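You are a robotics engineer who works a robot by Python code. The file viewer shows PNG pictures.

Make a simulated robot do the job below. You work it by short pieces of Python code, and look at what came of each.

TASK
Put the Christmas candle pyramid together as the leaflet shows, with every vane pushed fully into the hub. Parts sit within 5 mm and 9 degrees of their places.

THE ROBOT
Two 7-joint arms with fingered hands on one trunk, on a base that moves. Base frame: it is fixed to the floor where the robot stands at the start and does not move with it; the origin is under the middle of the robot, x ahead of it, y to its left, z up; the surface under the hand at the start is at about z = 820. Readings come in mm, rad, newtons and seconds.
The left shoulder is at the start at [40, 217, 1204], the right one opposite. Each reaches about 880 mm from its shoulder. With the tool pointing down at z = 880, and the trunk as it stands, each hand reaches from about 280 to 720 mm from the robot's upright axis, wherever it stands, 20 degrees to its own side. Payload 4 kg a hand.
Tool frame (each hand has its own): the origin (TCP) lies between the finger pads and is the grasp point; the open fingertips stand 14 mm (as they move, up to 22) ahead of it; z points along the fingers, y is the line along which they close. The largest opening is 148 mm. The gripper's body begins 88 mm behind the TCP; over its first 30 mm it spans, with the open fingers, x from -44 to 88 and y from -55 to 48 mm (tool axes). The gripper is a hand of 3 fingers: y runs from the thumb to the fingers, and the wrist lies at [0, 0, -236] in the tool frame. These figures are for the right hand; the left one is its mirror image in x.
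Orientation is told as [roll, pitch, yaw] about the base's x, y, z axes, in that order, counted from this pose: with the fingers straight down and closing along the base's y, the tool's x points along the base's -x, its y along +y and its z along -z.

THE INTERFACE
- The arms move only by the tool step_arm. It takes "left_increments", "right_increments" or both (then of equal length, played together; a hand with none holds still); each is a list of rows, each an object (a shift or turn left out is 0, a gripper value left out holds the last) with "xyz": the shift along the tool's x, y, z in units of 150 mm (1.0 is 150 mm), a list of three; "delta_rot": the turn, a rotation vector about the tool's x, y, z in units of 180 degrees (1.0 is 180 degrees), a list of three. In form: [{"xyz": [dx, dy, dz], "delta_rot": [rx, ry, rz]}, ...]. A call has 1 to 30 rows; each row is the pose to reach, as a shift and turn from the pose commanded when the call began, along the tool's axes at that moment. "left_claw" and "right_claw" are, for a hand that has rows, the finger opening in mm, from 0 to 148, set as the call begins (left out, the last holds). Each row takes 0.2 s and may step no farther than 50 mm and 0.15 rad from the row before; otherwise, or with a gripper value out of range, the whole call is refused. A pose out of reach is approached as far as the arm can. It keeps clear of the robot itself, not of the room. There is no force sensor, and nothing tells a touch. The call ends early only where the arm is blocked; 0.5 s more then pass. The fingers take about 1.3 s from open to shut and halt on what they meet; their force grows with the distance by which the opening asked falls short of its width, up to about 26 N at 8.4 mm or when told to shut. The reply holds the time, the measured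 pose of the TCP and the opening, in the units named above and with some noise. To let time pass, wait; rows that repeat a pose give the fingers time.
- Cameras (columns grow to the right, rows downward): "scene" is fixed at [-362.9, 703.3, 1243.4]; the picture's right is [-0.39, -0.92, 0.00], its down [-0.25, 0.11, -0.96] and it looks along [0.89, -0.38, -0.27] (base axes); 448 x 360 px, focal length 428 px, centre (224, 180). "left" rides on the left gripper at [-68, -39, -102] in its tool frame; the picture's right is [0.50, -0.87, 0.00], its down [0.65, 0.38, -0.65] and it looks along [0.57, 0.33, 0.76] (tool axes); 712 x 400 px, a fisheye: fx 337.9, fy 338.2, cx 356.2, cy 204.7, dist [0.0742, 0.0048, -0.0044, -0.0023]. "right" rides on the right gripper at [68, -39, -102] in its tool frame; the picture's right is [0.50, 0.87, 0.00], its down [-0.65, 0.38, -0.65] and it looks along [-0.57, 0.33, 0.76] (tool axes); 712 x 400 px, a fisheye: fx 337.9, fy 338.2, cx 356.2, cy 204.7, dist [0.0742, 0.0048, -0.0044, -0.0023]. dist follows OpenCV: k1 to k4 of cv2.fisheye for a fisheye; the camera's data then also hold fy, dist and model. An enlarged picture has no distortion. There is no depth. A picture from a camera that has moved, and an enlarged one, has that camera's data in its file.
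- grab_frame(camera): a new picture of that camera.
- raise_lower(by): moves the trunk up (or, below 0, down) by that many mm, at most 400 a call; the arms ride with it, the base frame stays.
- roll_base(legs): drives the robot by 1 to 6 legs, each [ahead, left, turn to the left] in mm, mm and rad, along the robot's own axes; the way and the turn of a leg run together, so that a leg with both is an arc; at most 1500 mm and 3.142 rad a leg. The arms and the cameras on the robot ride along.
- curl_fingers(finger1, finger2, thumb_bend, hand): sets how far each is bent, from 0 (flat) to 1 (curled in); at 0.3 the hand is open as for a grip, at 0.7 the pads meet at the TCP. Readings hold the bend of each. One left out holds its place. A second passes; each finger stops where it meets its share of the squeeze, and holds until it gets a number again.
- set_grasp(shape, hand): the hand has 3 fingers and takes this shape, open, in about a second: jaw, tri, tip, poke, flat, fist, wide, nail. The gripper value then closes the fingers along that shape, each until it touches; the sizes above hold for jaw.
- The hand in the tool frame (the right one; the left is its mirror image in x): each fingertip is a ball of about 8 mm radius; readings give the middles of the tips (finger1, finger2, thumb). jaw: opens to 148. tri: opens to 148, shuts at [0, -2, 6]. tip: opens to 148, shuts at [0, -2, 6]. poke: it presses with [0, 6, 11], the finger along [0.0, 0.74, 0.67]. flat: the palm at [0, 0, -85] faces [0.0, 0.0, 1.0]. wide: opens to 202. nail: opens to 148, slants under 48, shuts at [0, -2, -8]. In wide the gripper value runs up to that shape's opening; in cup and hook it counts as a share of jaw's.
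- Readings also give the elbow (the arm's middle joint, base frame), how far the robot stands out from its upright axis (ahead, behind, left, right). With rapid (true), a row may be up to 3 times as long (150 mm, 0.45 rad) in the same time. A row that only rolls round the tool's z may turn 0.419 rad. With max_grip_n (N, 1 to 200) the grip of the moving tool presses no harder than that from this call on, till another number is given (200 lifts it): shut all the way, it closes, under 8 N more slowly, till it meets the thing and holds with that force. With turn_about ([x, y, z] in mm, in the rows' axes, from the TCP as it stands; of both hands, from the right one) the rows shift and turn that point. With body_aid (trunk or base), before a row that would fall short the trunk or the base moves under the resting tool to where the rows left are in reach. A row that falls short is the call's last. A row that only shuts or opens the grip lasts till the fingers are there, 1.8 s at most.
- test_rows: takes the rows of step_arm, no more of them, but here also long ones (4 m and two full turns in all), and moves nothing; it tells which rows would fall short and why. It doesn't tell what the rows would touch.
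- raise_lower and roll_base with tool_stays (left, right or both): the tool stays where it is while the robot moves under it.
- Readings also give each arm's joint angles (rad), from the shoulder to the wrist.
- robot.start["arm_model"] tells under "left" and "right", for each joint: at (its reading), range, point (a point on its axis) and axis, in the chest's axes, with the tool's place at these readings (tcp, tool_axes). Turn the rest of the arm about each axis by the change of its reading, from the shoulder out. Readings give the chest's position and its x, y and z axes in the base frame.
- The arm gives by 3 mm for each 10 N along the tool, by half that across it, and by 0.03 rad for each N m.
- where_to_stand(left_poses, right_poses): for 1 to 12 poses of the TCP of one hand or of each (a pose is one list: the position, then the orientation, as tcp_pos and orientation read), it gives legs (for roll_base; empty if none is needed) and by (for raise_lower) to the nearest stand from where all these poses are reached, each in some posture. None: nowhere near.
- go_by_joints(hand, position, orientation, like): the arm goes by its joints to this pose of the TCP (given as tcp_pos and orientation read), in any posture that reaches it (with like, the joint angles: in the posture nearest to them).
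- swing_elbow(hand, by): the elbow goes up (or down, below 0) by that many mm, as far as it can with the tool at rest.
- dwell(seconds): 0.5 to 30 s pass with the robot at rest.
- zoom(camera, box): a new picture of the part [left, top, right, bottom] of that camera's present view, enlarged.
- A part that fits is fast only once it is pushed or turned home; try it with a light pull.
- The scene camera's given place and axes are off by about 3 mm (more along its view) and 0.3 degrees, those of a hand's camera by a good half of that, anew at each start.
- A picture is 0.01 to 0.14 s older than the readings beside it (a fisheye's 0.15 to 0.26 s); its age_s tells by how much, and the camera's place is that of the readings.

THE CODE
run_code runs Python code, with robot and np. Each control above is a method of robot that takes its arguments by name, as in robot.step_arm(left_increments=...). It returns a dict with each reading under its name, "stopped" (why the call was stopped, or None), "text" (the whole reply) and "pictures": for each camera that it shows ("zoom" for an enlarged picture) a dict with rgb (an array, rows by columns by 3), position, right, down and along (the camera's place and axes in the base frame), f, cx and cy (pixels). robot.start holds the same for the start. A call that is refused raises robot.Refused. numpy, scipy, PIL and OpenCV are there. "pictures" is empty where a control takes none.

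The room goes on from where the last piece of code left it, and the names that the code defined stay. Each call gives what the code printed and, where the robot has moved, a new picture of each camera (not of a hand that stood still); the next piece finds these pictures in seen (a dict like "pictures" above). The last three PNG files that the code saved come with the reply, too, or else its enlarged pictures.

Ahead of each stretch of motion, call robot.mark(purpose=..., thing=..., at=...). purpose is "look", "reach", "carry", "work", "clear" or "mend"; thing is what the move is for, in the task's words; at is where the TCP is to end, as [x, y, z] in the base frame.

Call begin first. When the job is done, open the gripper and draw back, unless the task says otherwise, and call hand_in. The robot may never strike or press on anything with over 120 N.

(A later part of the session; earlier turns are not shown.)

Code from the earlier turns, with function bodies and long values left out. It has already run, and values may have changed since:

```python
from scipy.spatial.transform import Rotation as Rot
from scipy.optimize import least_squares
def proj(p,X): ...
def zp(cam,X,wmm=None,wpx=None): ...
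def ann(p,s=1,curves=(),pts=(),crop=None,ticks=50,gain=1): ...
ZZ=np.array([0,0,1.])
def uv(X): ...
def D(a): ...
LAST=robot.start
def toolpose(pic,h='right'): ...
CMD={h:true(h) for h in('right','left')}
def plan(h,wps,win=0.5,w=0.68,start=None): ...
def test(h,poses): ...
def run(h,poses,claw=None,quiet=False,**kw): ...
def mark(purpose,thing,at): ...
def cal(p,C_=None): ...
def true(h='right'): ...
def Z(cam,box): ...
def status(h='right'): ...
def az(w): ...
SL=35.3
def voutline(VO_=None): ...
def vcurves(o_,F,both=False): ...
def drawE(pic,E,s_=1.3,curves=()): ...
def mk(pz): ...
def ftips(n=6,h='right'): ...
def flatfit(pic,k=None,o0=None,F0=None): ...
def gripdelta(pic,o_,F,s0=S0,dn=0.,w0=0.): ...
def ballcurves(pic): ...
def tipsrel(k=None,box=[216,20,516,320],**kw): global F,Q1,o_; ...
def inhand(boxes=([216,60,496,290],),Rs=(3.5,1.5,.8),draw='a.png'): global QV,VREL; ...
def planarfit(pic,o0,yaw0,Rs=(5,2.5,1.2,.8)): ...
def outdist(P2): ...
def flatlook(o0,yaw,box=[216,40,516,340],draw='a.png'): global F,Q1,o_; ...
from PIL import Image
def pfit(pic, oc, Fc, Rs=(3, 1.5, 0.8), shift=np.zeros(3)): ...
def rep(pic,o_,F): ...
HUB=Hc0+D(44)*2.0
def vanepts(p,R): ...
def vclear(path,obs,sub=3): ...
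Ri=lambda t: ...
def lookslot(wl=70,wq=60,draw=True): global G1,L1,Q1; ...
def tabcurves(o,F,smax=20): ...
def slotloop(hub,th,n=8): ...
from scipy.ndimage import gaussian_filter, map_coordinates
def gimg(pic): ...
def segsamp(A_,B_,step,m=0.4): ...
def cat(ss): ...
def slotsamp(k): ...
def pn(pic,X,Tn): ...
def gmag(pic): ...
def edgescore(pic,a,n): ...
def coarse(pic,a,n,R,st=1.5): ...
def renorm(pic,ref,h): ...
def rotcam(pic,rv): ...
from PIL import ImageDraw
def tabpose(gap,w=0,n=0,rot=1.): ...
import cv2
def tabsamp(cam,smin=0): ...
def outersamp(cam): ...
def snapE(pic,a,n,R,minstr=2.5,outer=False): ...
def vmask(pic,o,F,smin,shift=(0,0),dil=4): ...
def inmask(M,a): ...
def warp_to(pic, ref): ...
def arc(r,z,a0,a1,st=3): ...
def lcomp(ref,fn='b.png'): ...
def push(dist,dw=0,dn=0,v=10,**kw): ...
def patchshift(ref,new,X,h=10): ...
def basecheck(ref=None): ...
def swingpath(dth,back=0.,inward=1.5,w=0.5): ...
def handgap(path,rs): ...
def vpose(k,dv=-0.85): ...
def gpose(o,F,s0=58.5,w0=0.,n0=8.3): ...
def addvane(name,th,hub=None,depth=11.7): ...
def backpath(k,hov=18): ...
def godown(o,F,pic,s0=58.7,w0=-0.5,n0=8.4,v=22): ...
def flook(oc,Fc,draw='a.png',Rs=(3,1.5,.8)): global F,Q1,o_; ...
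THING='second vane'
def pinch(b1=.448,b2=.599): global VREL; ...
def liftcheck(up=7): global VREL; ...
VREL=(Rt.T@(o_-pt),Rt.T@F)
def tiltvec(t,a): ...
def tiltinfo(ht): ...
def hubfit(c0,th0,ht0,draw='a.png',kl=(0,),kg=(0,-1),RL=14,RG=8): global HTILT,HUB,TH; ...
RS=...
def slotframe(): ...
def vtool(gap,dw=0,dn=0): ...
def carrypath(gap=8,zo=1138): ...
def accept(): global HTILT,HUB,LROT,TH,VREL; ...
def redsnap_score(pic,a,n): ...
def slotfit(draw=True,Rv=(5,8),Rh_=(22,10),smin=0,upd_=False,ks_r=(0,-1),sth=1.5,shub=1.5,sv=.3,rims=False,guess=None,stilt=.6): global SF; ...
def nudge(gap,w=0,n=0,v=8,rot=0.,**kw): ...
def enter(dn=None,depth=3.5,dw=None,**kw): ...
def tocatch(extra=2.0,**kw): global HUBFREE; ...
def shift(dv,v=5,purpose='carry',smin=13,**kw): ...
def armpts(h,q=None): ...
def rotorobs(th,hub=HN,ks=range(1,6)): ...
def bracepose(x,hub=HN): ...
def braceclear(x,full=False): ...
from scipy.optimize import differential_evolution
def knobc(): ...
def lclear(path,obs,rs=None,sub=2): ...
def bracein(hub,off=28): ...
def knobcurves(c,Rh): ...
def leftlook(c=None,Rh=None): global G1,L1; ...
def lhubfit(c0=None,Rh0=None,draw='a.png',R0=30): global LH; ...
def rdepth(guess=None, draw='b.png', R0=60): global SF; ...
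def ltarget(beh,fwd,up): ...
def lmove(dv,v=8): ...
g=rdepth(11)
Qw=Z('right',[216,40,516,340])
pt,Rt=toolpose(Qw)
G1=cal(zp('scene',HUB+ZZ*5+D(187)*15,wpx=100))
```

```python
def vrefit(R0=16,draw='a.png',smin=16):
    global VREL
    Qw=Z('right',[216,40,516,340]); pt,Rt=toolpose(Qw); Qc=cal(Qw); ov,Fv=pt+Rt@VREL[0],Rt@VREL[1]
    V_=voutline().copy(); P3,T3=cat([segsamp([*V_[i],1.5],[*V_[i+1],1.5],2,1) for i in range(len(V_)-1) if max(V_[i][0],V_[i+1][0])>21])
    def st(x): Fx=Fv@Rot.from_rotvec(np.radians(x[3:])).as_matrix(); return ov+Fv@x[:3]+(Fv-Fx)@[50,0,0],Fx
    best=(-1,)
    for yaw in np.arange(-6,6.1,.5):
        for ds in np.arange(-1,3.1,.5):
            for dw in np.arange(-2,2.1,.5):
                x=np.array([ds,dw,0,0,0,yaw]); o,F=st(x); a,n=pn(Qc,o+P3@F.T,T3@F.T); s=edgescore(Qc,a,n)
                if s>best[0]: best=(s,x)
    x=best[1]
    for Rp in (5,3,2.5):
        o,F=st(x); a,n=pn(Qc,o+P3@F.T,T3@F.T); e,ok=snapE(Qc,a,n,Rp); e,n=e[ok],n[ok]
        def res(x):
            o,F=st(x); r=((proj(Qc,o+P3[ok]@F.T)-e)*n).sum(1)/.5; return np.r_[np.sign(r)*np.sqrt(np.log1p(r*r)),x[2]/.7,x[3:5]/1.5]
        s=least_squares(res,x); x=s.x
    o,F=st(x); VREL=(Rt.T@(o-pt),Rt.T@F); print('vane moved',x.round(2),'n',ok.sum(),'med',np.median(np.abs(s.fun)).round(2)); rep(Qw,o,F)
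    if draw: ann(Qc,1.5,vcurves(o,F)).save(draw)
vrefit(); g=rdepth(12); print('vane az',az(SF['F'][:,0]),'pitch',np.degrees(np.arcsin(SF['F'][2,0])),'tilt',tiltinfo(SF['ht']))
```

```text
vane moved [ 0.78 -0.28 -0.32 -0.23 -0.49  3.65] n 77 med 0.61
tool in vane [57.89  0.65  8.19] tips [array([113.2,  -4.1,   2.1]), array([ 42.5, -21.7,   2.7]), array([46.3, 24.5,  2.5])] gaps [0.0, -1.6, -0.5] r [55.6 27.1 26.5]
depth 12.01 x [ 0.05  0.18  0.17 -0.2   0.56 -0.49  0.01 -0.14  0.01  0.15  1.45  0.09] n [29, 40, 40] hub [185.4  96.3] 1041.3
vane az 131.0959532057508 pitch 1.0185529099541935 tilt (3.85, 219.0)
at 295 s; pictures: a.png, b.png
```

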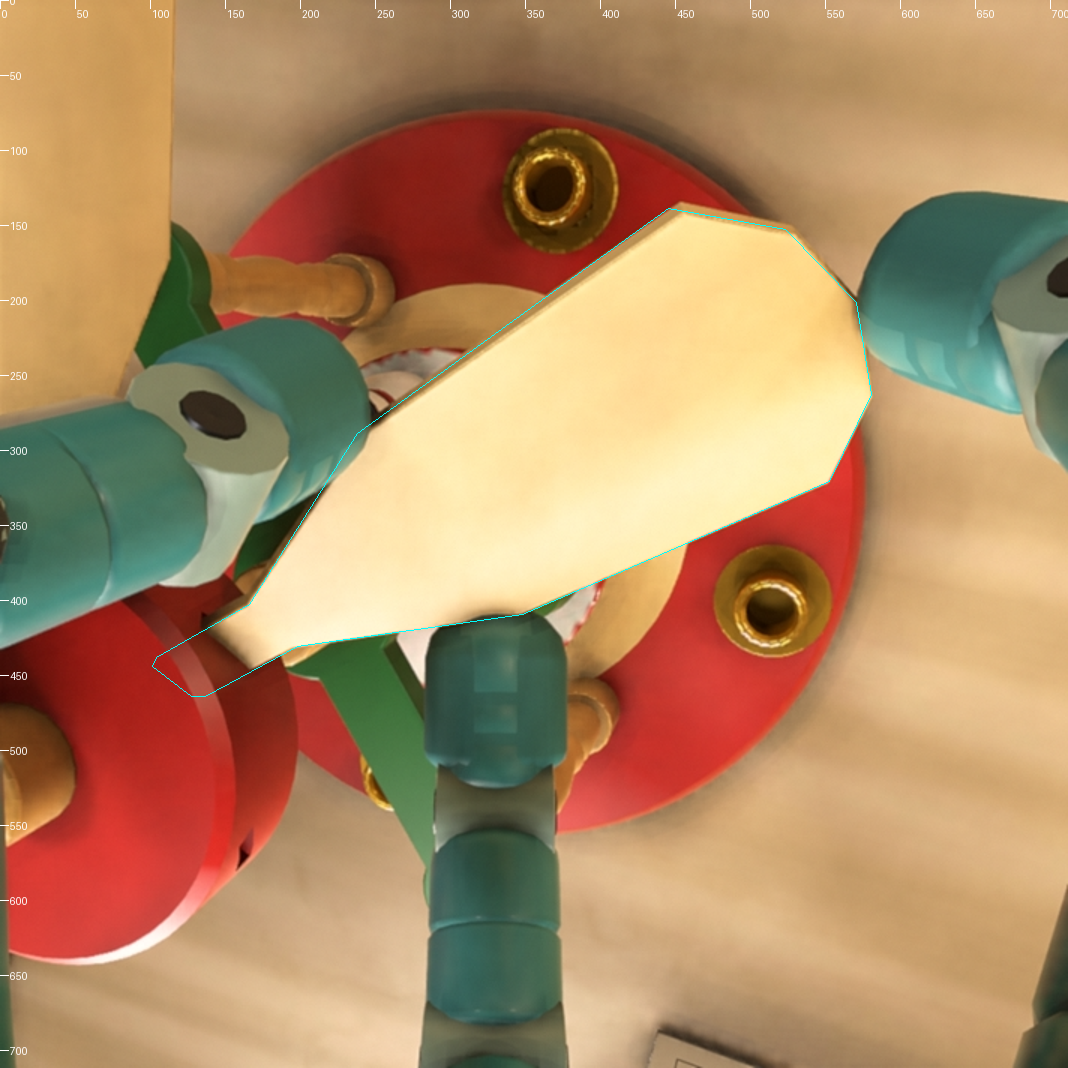

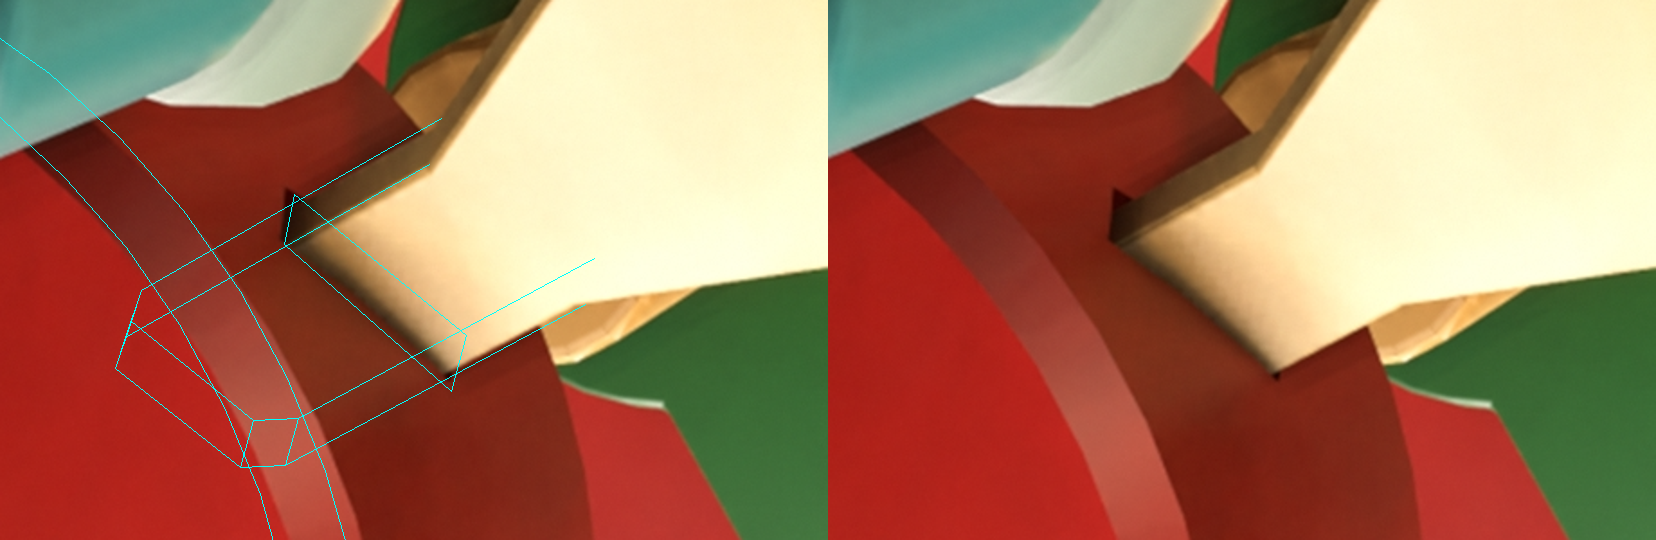

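```python
def followpose(tilt,ta,depth,th=None):
    c,Rh=SF['c'],SF['Rh']; th=az(Rh[:,0]) if th is None else th
    Rn=Rot.from_rotvec([*tiltvec(tilt,ta),0]).as_matrix()@np.c_[D(th),D(th+90),ZZ]; dc=25*(Rh[:,2]-Rn[:,2]); dc[2]=0
    Fn=Rn@RS; on=c+dc+Fn[:,0]*(32-depth); dR=Fn@SF['F'].T; p,R=CMD['right']
    return p+on+dR@(SF['pt']-SF['o'])-SF['pt'],dR@R
p1,R1=followpose(3.0,135,12.5); p2,_=followpose(3.0,135,16); print((p1-CMD['right'][0]).round(1),np.degrees(Rot.from_matrix(R1@CMD['right'][1].T).as_rotvec()))
path=plan('right',[(p1,R1,8,.08),(p2,R1,6)],win=0.2); test('right',path)
mark('work','second vane into the hub',p2); run('right',path,max_grip_n=8)
vrefit(); g=rdepth(13); print('vane az',az(SF['F'][:,0]),'pitch',np.degrees(np.arcsin(SF['F'][2,0])),'tilt',tiltinfo(SF['ht']),LAST['left_fingertips'])
G1=cal(zp('scene',HUB+ZZ*5+D(187)*15,wpx=100)); ann(G1,2.4).save('c.png')
```

```text
[ 0.1 -2.1 -5.1] [-5.42 -1.17  0.76]
11 rows: every row is in reach
right fingertips at the last pose, as now bent (base frame): [[347.0, 288.0, 1035.0], [412.0, 261.0, 1028.0], [388.0, 232.0, 1054.0]]
t=298.2 right uv=[138.8  153.69] z=1045.6 err=[-1.43 -0.29  2.81] rot=[ 0.3   0.05 -0.31] w=55.7 bend=[0.45, 0.6, 0.6] q=[1.749, 0.056, -1.876, 0.773, -1.874, 2.567, 2.48] elbow=[172. -31.],1253.1 chest=1197.4 stopped=None
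vane moved [ 2.33 -1.23  2.09  0.19  0.72 -4.14] n 47 med 0.48
tool in vane [55.33  2.29  6.16] tips [array([109.6,   1.9,   0.6]), array([ 41.2, -20.6,   0.4]), array([42.2, 25.2,  0.3])] gaps [-4.1, -2.0, 1.8] r [54.2 26.9 26.5]
depth 14.44 x [-0.01 -0.11  0.16 -0.1   0.29  0.39  1.44  0.05  0.01 -0.13 -0.42  0.54] n [23, 30, 61] hub [184.3  96. ] 1044.7
vane az 129.1517027898517 pitch -5.091849763706413 tilt (4.43, 132.0) [[-11.7, 6.6, 7.1], [44.2, 25.8, 5.5], [0.6, -35.1, 5.4]]
at 298 s; pictures: scene, right, a.png, b.png, c.png
```

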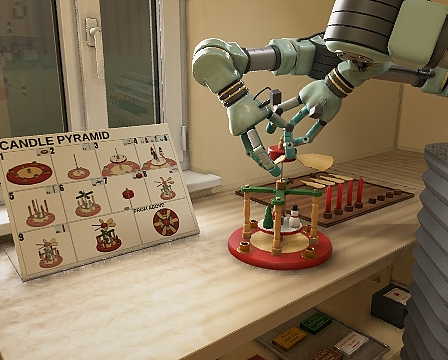

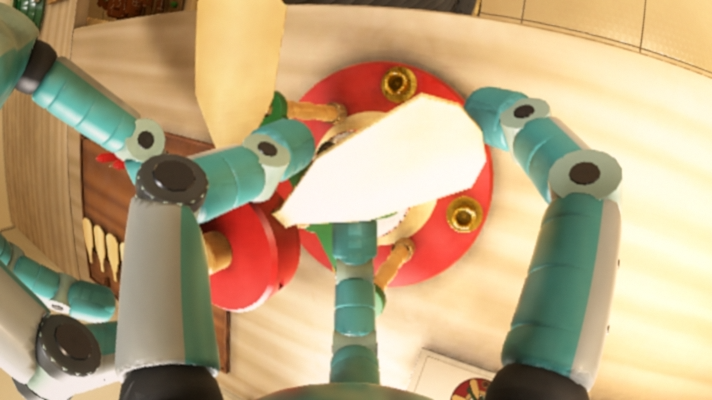

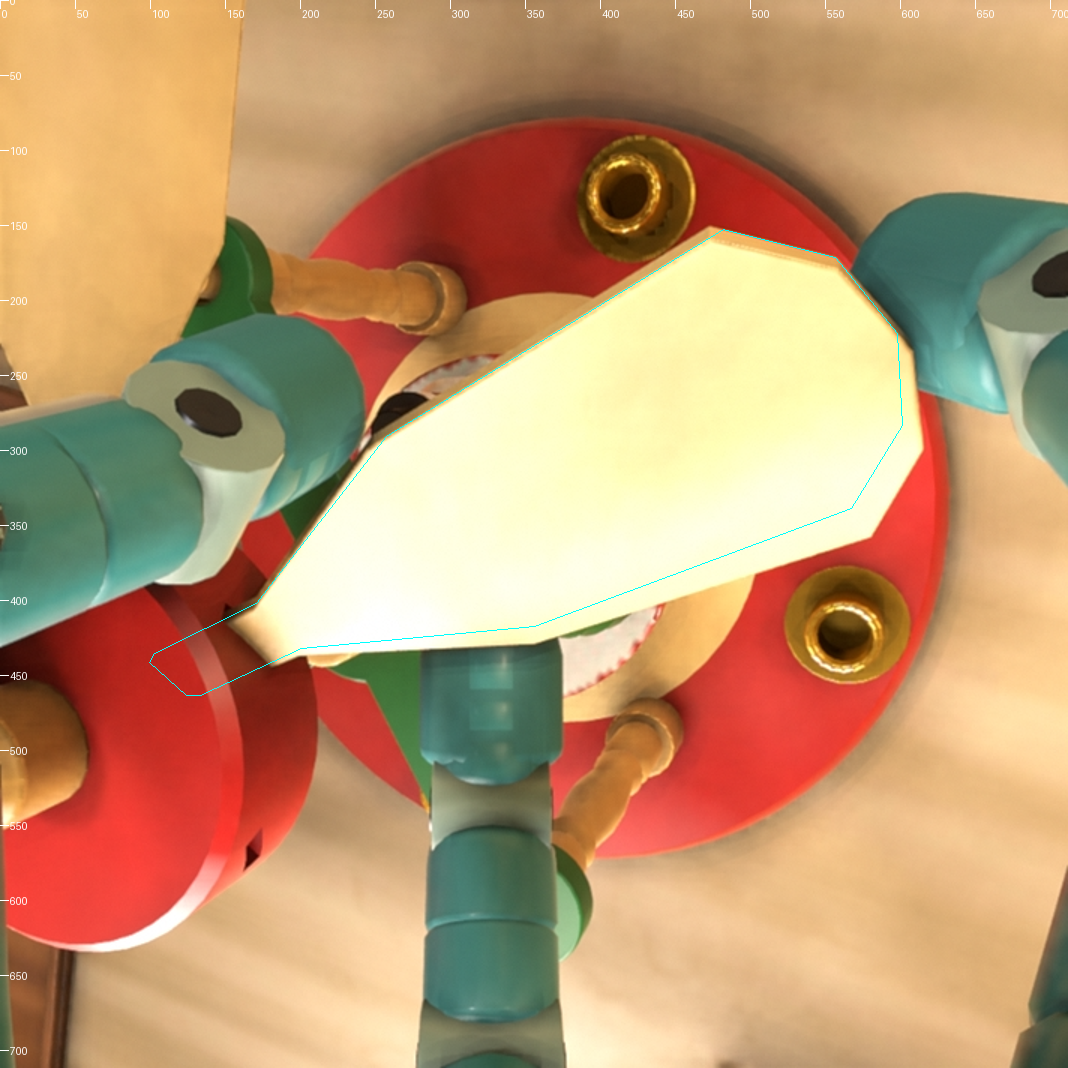

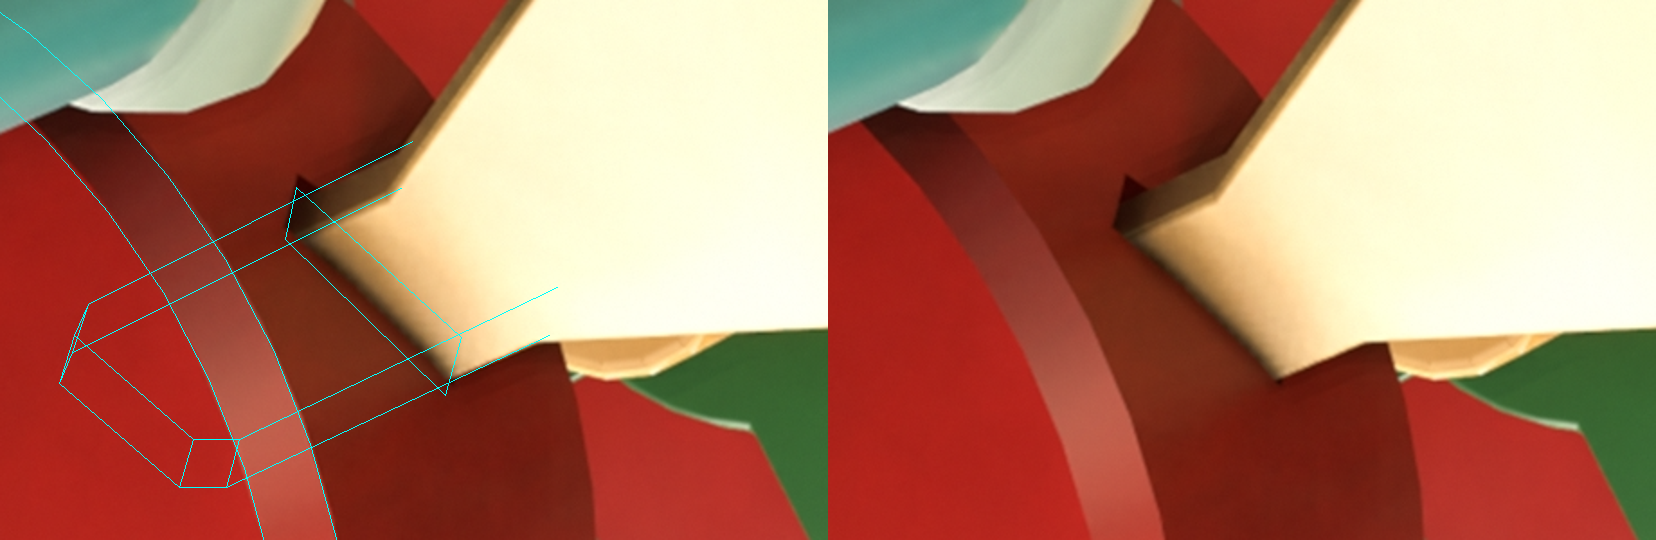

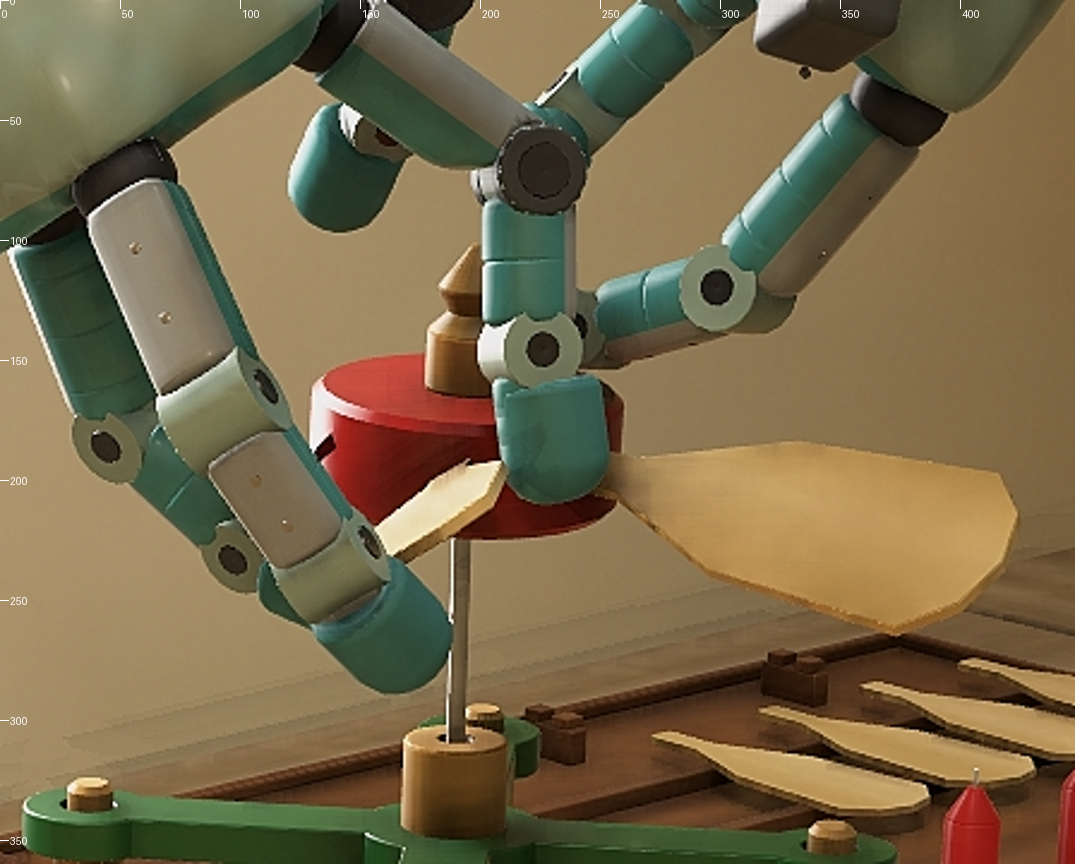

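```python
def vrefit(draw='a.png',wide=True):
    global VREL
    Qw=Z('right',[216,40,516,340]); pt,Rt=toolpose(Qw); Qc=cal(Qw); ov,Fv=pt+Rt@VREL[0],Rt@VREL[1]
    V_=voutline().copy(); P3,T3=cat([segsamp([*V_[i],1.5],[*V_[i+1],1.5],2,1) for i in range(len(V_)-1) if max(V_[i][0],V_[i+1][0])>21])
    def st(x): Fx=Fv@Rot.from_rotvec(np.radians(x[3:])).as_matrix(); return ov+Fv@x[:3]+(Fv-Fx)@[20,0,0],Fx
    G=gimg(Qc); bright=(G[:,:,0]>215)&(G[:,:,1]>190)&(G[:,:,1]<=G[:,:,0]+3)
    def sc(x):
        o,F=st(x); a,n=pn(Qc,o+P3@F.T,T3@F.T); cen=proj(Qc,o+np.outer(np.clip(P3[:,0],25,95),F[:,0])); n=n*np.sign(((a-cen)*n).sum(1))[:,None]
        v=lambda d: map_coordinates(G[:,:,:2].mean(2),[(a+n*d)[:,1]-.5,(a+n*d)[:,0]-.5],order=1,mode='nearest')
        return -np.clip(v(-2)-v(2),-40,40).sum()-.5*np.clip(v(-5)-v(5),-40,40).sum()
    r=differential_evolution(sc,[(-3,3),(-3,3),(-3,3),(-6,6),(-8,8),(-6,6)] if wide else [(-1.5,1.5)]*3+[(-2,2)]*3,seed=0,maxiter=60,popsize=14,tol=1e-4,polish=False); x=r.x
    for Rp in (3,2.5):
        o,F=st(x); a,n=pn(Qc,o+P3@F.T,T3@F.T); e,ok=snapE(Qc,a,n,Rp); e,n=e[ok],n[ok]
        def res(x):
            o,F=st(x); r=((proj(Qc,o+P3[ok]@F.T)-e)*n).sum(1)/.5; return np.r_[np.sign(r)*np.sqrt(np.log1p(r*r)),x[2]/2,x[3:5]/4]
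        s=least_squares(res,x); x=s.x
    o,F=st(x); VREL=(Rt.T@(o-pt),Rt.T@F); print('vane moved',x.round(2),'n',ok.sum(),'med',np.median(np.abs(s.fun)).round(2)); rep(Qw,o,F)
    print('vane az',round(az(F[:,0]),1),'pitch',np.degrees(np.arcsin(F[2,0])).round(1),'slant',np.degrees(np.arcsin(F[2,1])).round(1),'z at mouth',(o+F[:,0]*16)[2].round(1))
    if draw: ann(Qc,1.5,vcurves(o,F)).save(draw)
vrefit(); g=rdepth(15.3); print('tilt',tiltinfo(SF['ht']))
true('left'); L1=cal(zp('left',SF['c']+ZZ*15,wpx=300)); ann(L1,1.4).save('c.png')
```

```text
vane moved [ 0.49  0.12  1.58 -1.82 -6.76  3.19] n 92 med 0.3
tool in vane [55.2   0.14  0.47] tips [array([108.3,  -3. , -11.5]), array([ 39.2, -21.8,  -4.2]), array([42.8, 23.9, -3.2])] gaps [-5.0, -0.2, 0.4] r [54.2 26.9 26.5]
vane az 127.5 pitch 2.3 slant 33.4 z at mouth 1042.8
depth 14.6 x [ 0.01 -0.17 -0.17 -0.07  0.1   0.19 -0.7  -0.16  0.01  0.75  2.33 -1.11] n [20, 51, 47] hub [183.7  96.4] 1042.6
tilt (1.21, 207.0)
at 298 s; pictures: a.png, b.png, c.png
```

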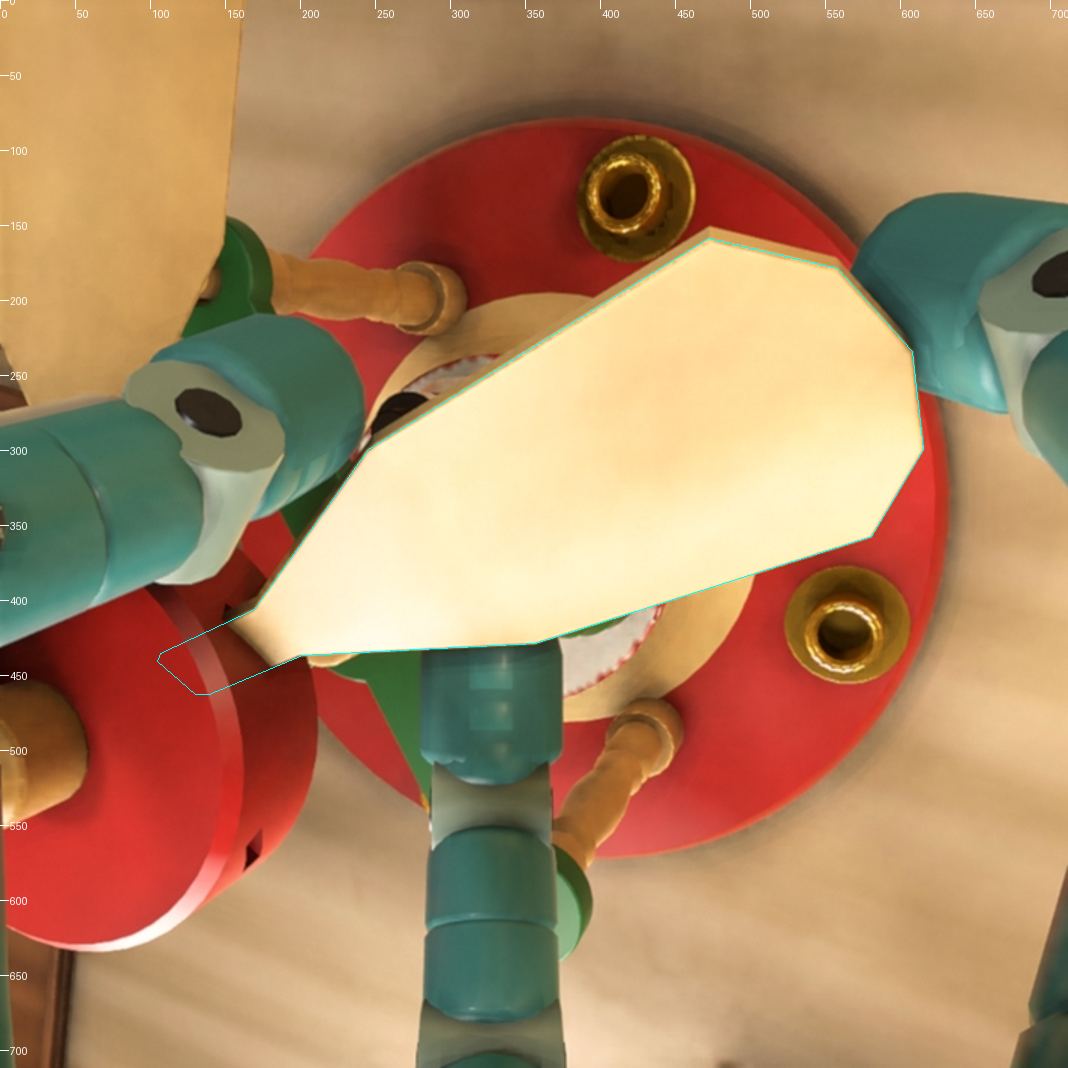

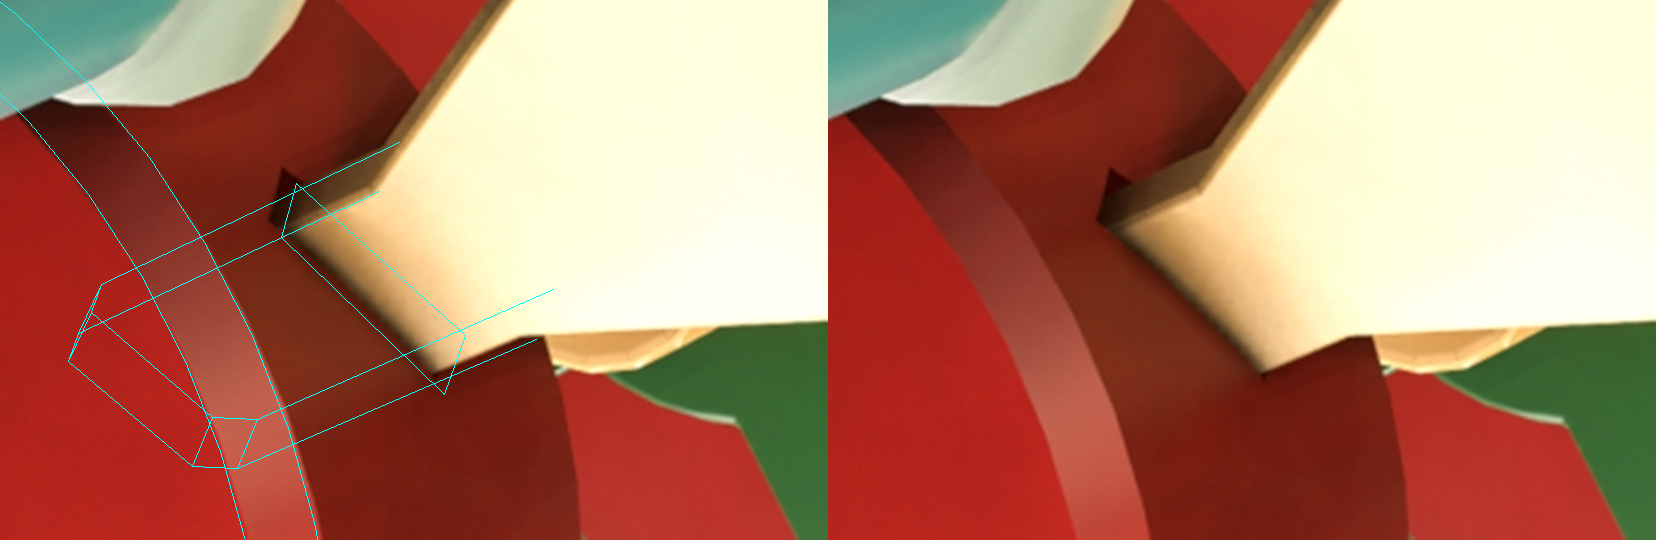

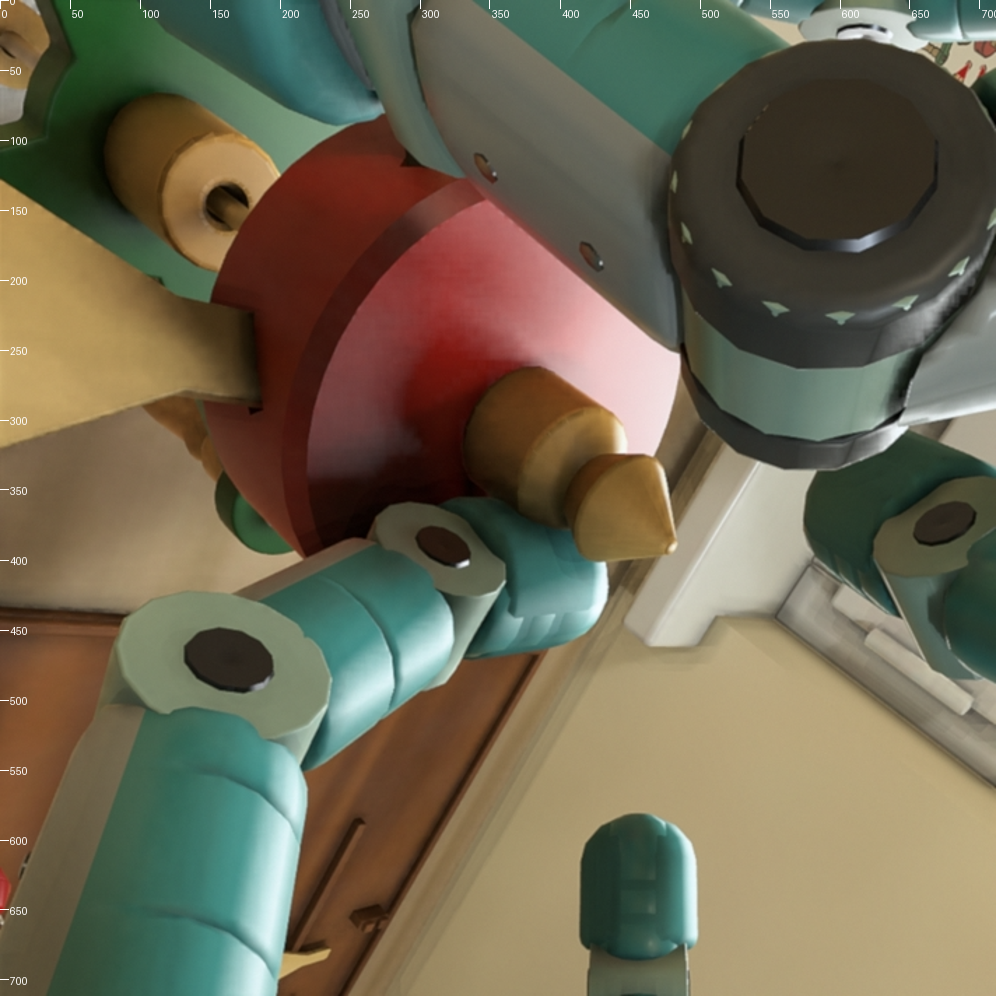

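```python
def press(dist,dz=0,v=6,**kw):
    p,R=CMD['right']; dv=-D(az(SF['F'][:,0]))*dist+ZZ*dz; mark('work',THING+' into the hub',p+dv); run('right',plan('right',[(p+dv,R,v)],win=0.2),**kw)
    g0=-SF['d'][0]; vrefit(); g=rdepth(min(g0+dist*.5,19)); print('tilt',tiltinfo(SF['ht']),LAST['left_fingertips'][0])
press(3.5,-1.5)
```

```text
t=299.4 right uv=[141.17 150.01] z=1043.5 err=[-0.98 -1.12  2.2 ] rot=[ 0.38  0.14 -0.25] w=55.8 bend=[0.45, 0.6, 0.6] q=[1.745, 0.068, -1.871, 0.789, -1.874, 2.557, 2.491] elbow=[176. -34.],1250.6 chest=1197.4 stopped=None
vane moved [ 0.58  0.52  1.13 -0.24  0.83 -0.07] n 90 med 0.31
tool in vane [54.63 -0.34 -0.16] tips [array([107.9,  -3.4, -11.3]), array([ 38.7, -22.2,  -5.2]), array([42.2, 23.4, -3.9])] gaps [-5.3, 0.4, 0.2] r [54.2 26.9 26.5]
vane az 128.0 pitch 1.8 slant 33.1 z at mouth 1041.7
depth 15.23 x [ 0.01 -0.2  -0.2  -0.    0.09  0.19 -1.11 -0.17  0.02  0.93  2.57 -0.96] n [22, 47, 69] hub [185.5  94.3] 1041.7
tilt (1.48, 184.0) [-11.7, 6.6, 7.1]
at 299 s; pictures: scene, a.png, b.png
```

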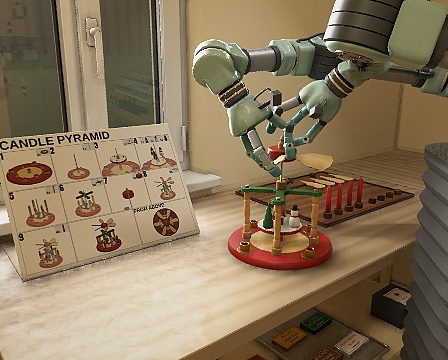

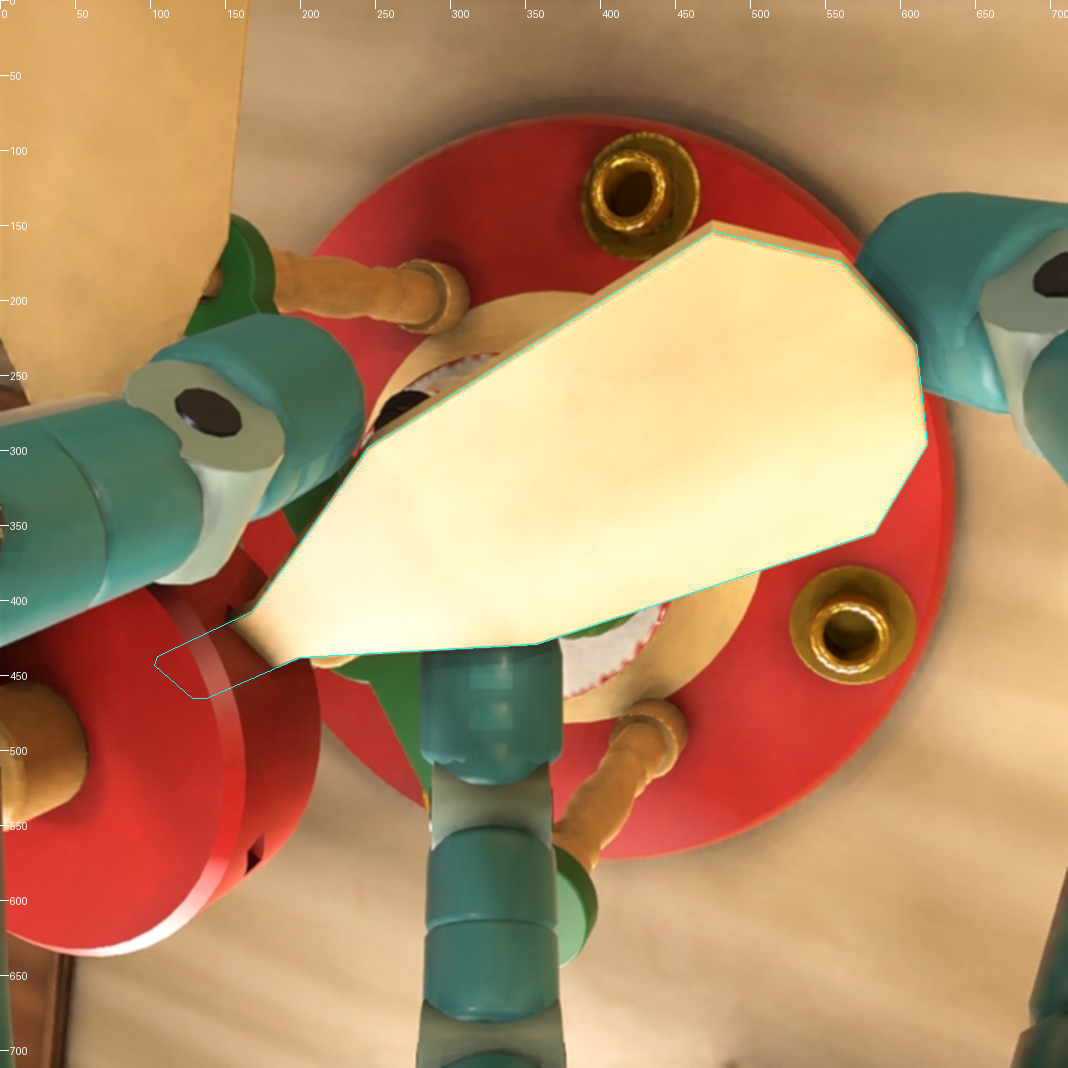

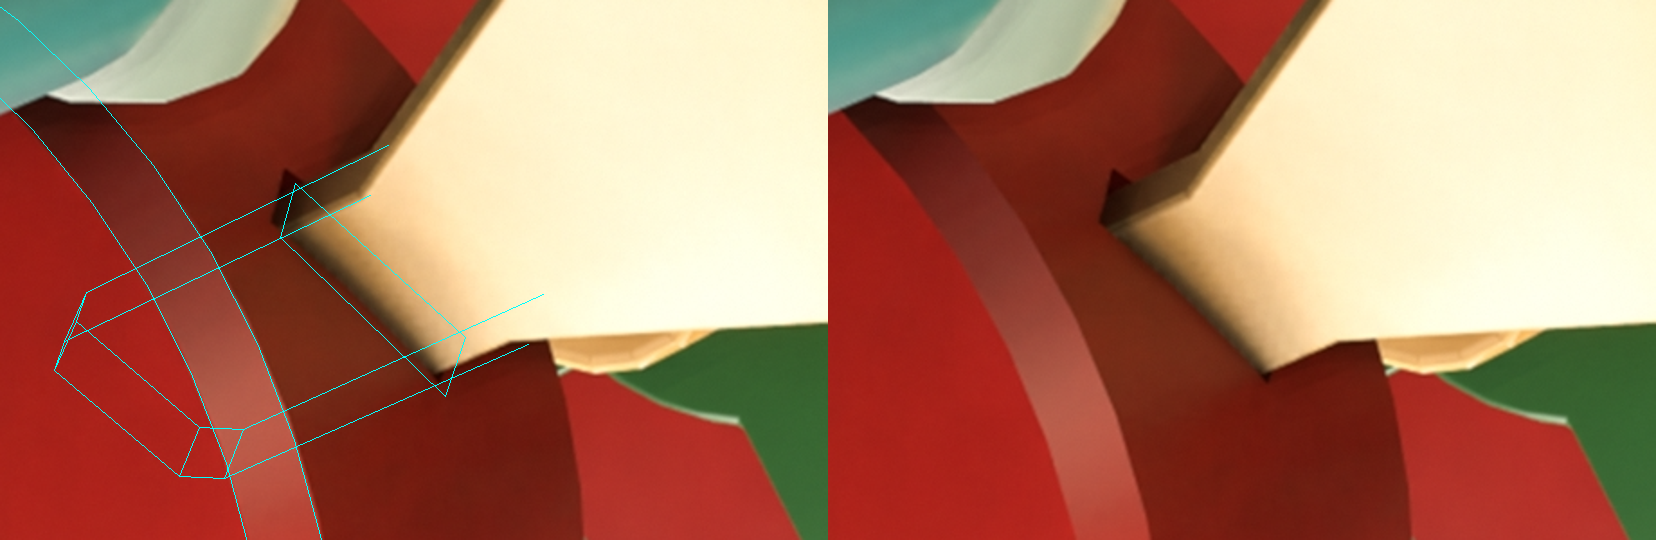

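```python
bx=[132,197,207,257]; Pt=Z('scene',bx); A_=np.mean([Z('scene',bx)['rgb'].astype(float) for i in range(4)],0); Pt['rgb']=A_.astype(np.uint8)
ann(Pt,7,crop=(120,50,320,250),ticks=10,gain=1.5).save('a.png')
```

```text
at 299 s; pictures: a.png
```

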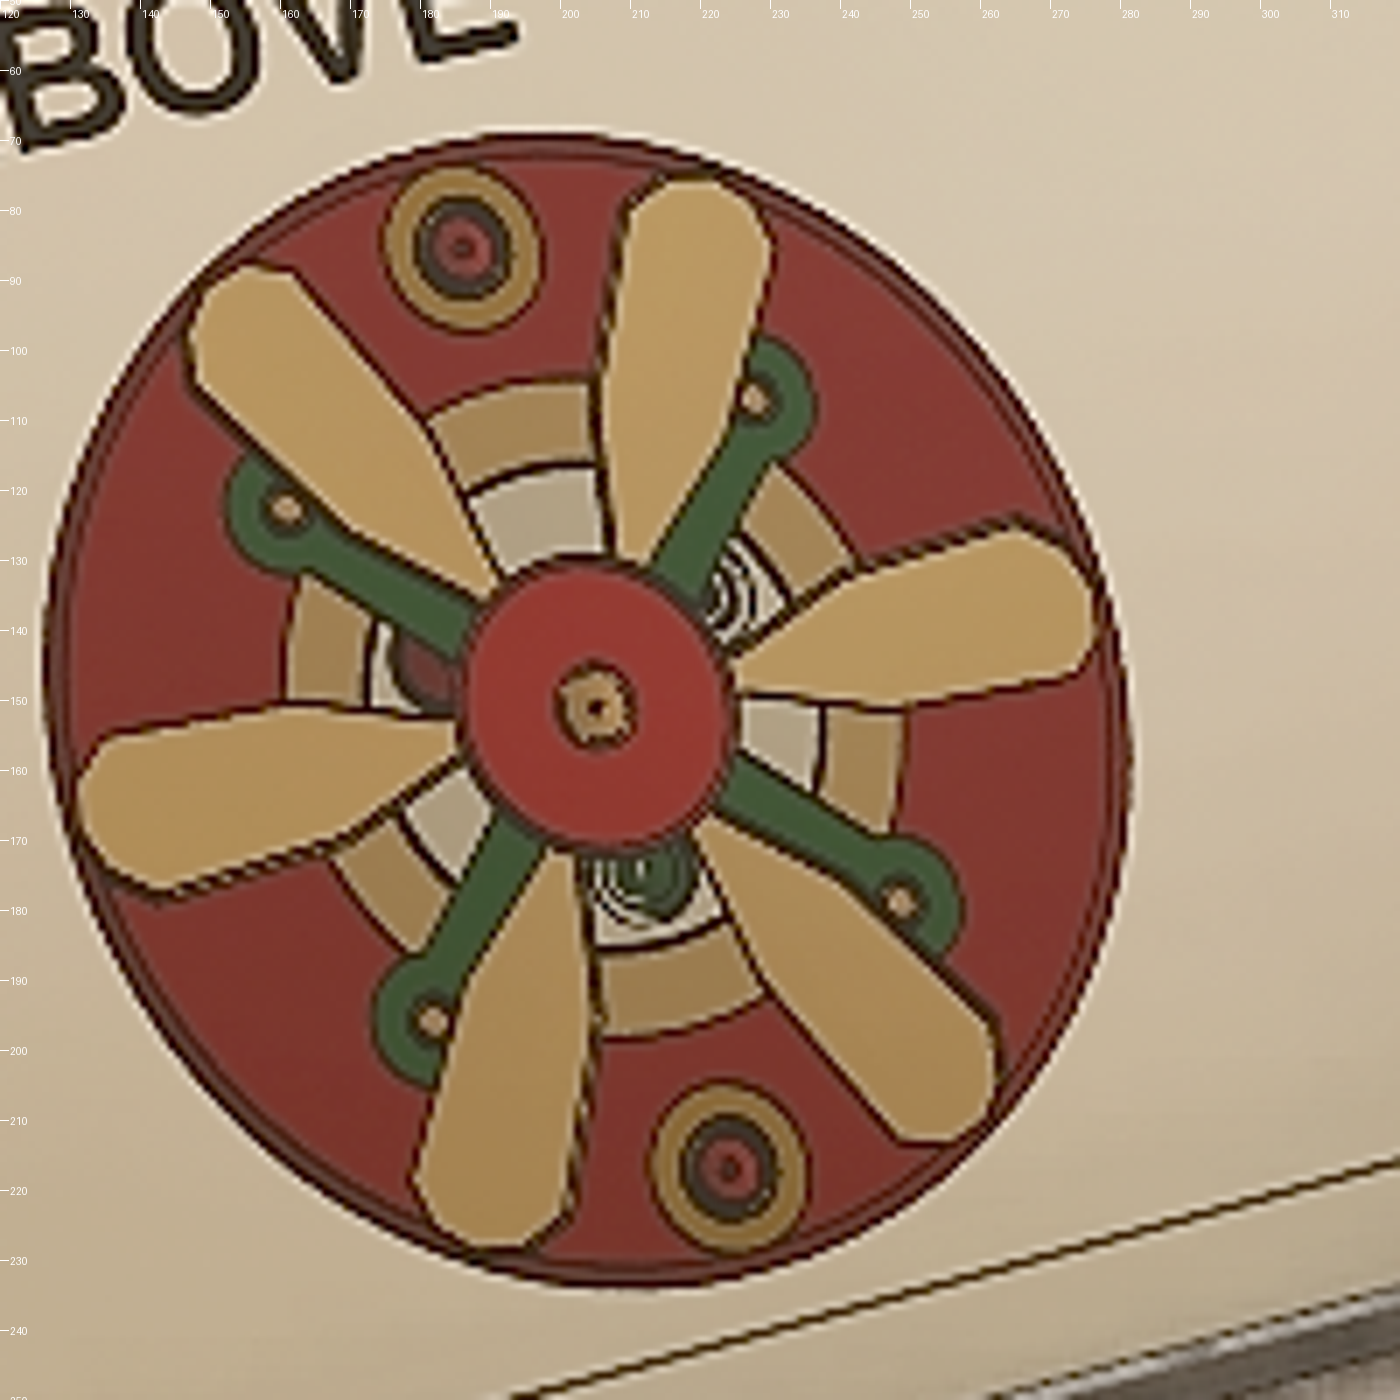

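```python
px=np.array([[753,400],[286,509],[433,1021],[901,902],[463,248],[730,1168],[596,708]])/7+[120,50]
mm=np.array([78*np.array([np.cos(a),np.sin(a)]) for a in np.radians([45,135,225,315])]+[[0,100],[0,-100],[0,0]])
Hm,_=cv2.findHomography(mm.astype(np.float32),px.astype(np.float32)); print((cv2.perspectiveTransform(mm[None].astype(np.float32),Hm)[0]-px).round(2))
N=1560; s_=6.; gx,gy=np.meshgrid((np.arange(N)-N/2+.5)/s_,-(np.arange(N)-N/2+.5)/s_); mp=cv2.perspectiveTransform(np.dstack([gx,gy]).reshape(1,-1,2).astype(np.float32),Hm).reshape(N,N,2)-.5
Rr_=cv2.remap(A_.astype(np.float32),mp[...,0],mp[...,1],cv2.INTER_CUBIC)
# average the six vanes
acc=np.mean([cv2.warpAffine(Rr_,cv2.getRotationMatrix2D((N/2-.5,N/2-.5),60*k,1),(N,N)) for k in range(6)],0)
im=Image.fromarray((255*np.clip(acc/200,0,1)**.8).astype(np.uint8)).crop((780,600,1560,960)).resize((1560,720),Image.BICUBIC); im2=im.copy()
for I_,dep in ((im,16),(im2,20)):
    d=ImageDraw.Draw(I_); V_=voutline()
    for n_ in (1.5,-1.5):
        P_=np.c_[V_[:,0]+32-dep,V_[:,1]*np.cos(np.radians(SL))-n_*np.sin(np.radians(SL))]; d.line([(x*12,360-y*12) for x,y in P_],fill=(0,255,255))
    for r_ in (9,30.05,32): d.ellipse([-r_*12,360-r_*12,r_*12,360+r_*12],outline=(0,255,0))
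W_=Image.new('RGB',(1560,1440)); W_.paste(im,(0,0)); W_.paste(im2,(0,720)); W_.save('a.png')
```

```text
[[ 0.14 -0.  ]
 [-0.04 -0.03]
 [ 0.12  0.04]
 [-0.06  0.02]
 [-0.07  0.08]
 [-0.05  0.03]
 [-0.04 -0.13]]
at 299 s; pictures: a.png
```

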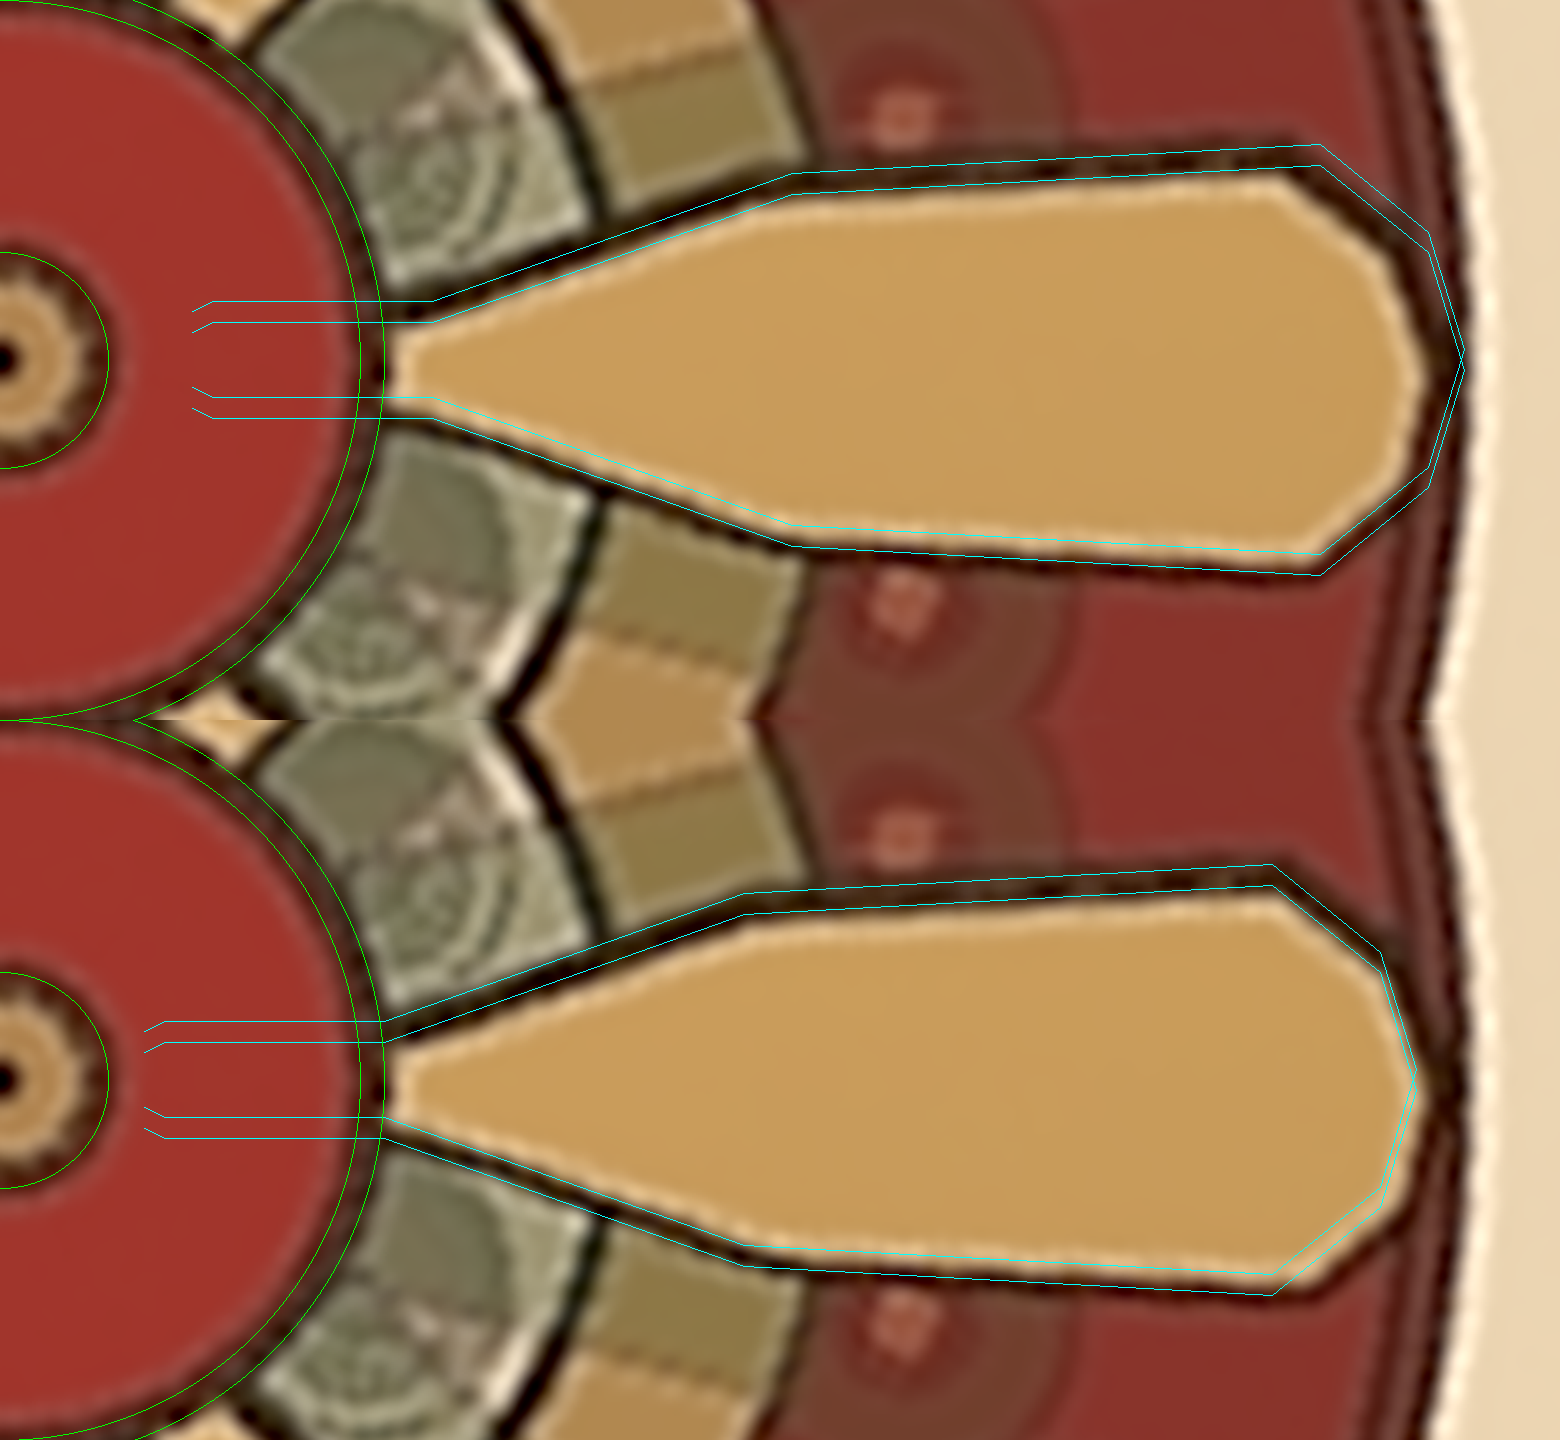

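```python
press(3.0,-1.0)
true('left'); L1=cal(zp('left',SF['c']+ZZ*15,wpx=300)); ann(L1,1.2).save('c.png')
```

```text
t=300.4 right uv=[142.08 147.34] z=1041.7 err=[-1.82 -1.65  1.41] rot=[ 0.41  0.18 -0.28] w=56.0 bend=[0.45, 0.6, 0.6] q=[1.744, 0.08, -1.864, 0.806, -1.874, 2.55, 2.503] elbow=[179. -36.],1251.7 chest=1197.4 stopped=None
vane moved [ 1.61  0.5   1.91 -2.01  2.47 -1.02] n 75 med 0.44
tool in vane [53.09 -0.21 -0.66] tips [array([106.8,  -1.9,  -9.6]), array([ 37.8, -22.2,  -7.1]), array([40.4, 23.5, -4.1])] gaps [-6.7, 0.7, 0.9] r [54.2 26.9 26.5]
vane az 128.4 pitch -0.7 slant 31.2 z at mouth 1042.6
depth 17.16 x [ 0.13 -0.17 -0.13  0.43 -0.09  0.51  0.44 -0.11  0.02  2.06  1.48 -0.13] n [25, 44, 82] hub [185.2  95.8] 1043.0
tilt (2.35, 173.0) [-11.7, 6.6, 7.1]
at 300 s; pictures: scene, a.png, b.png, c.png
```

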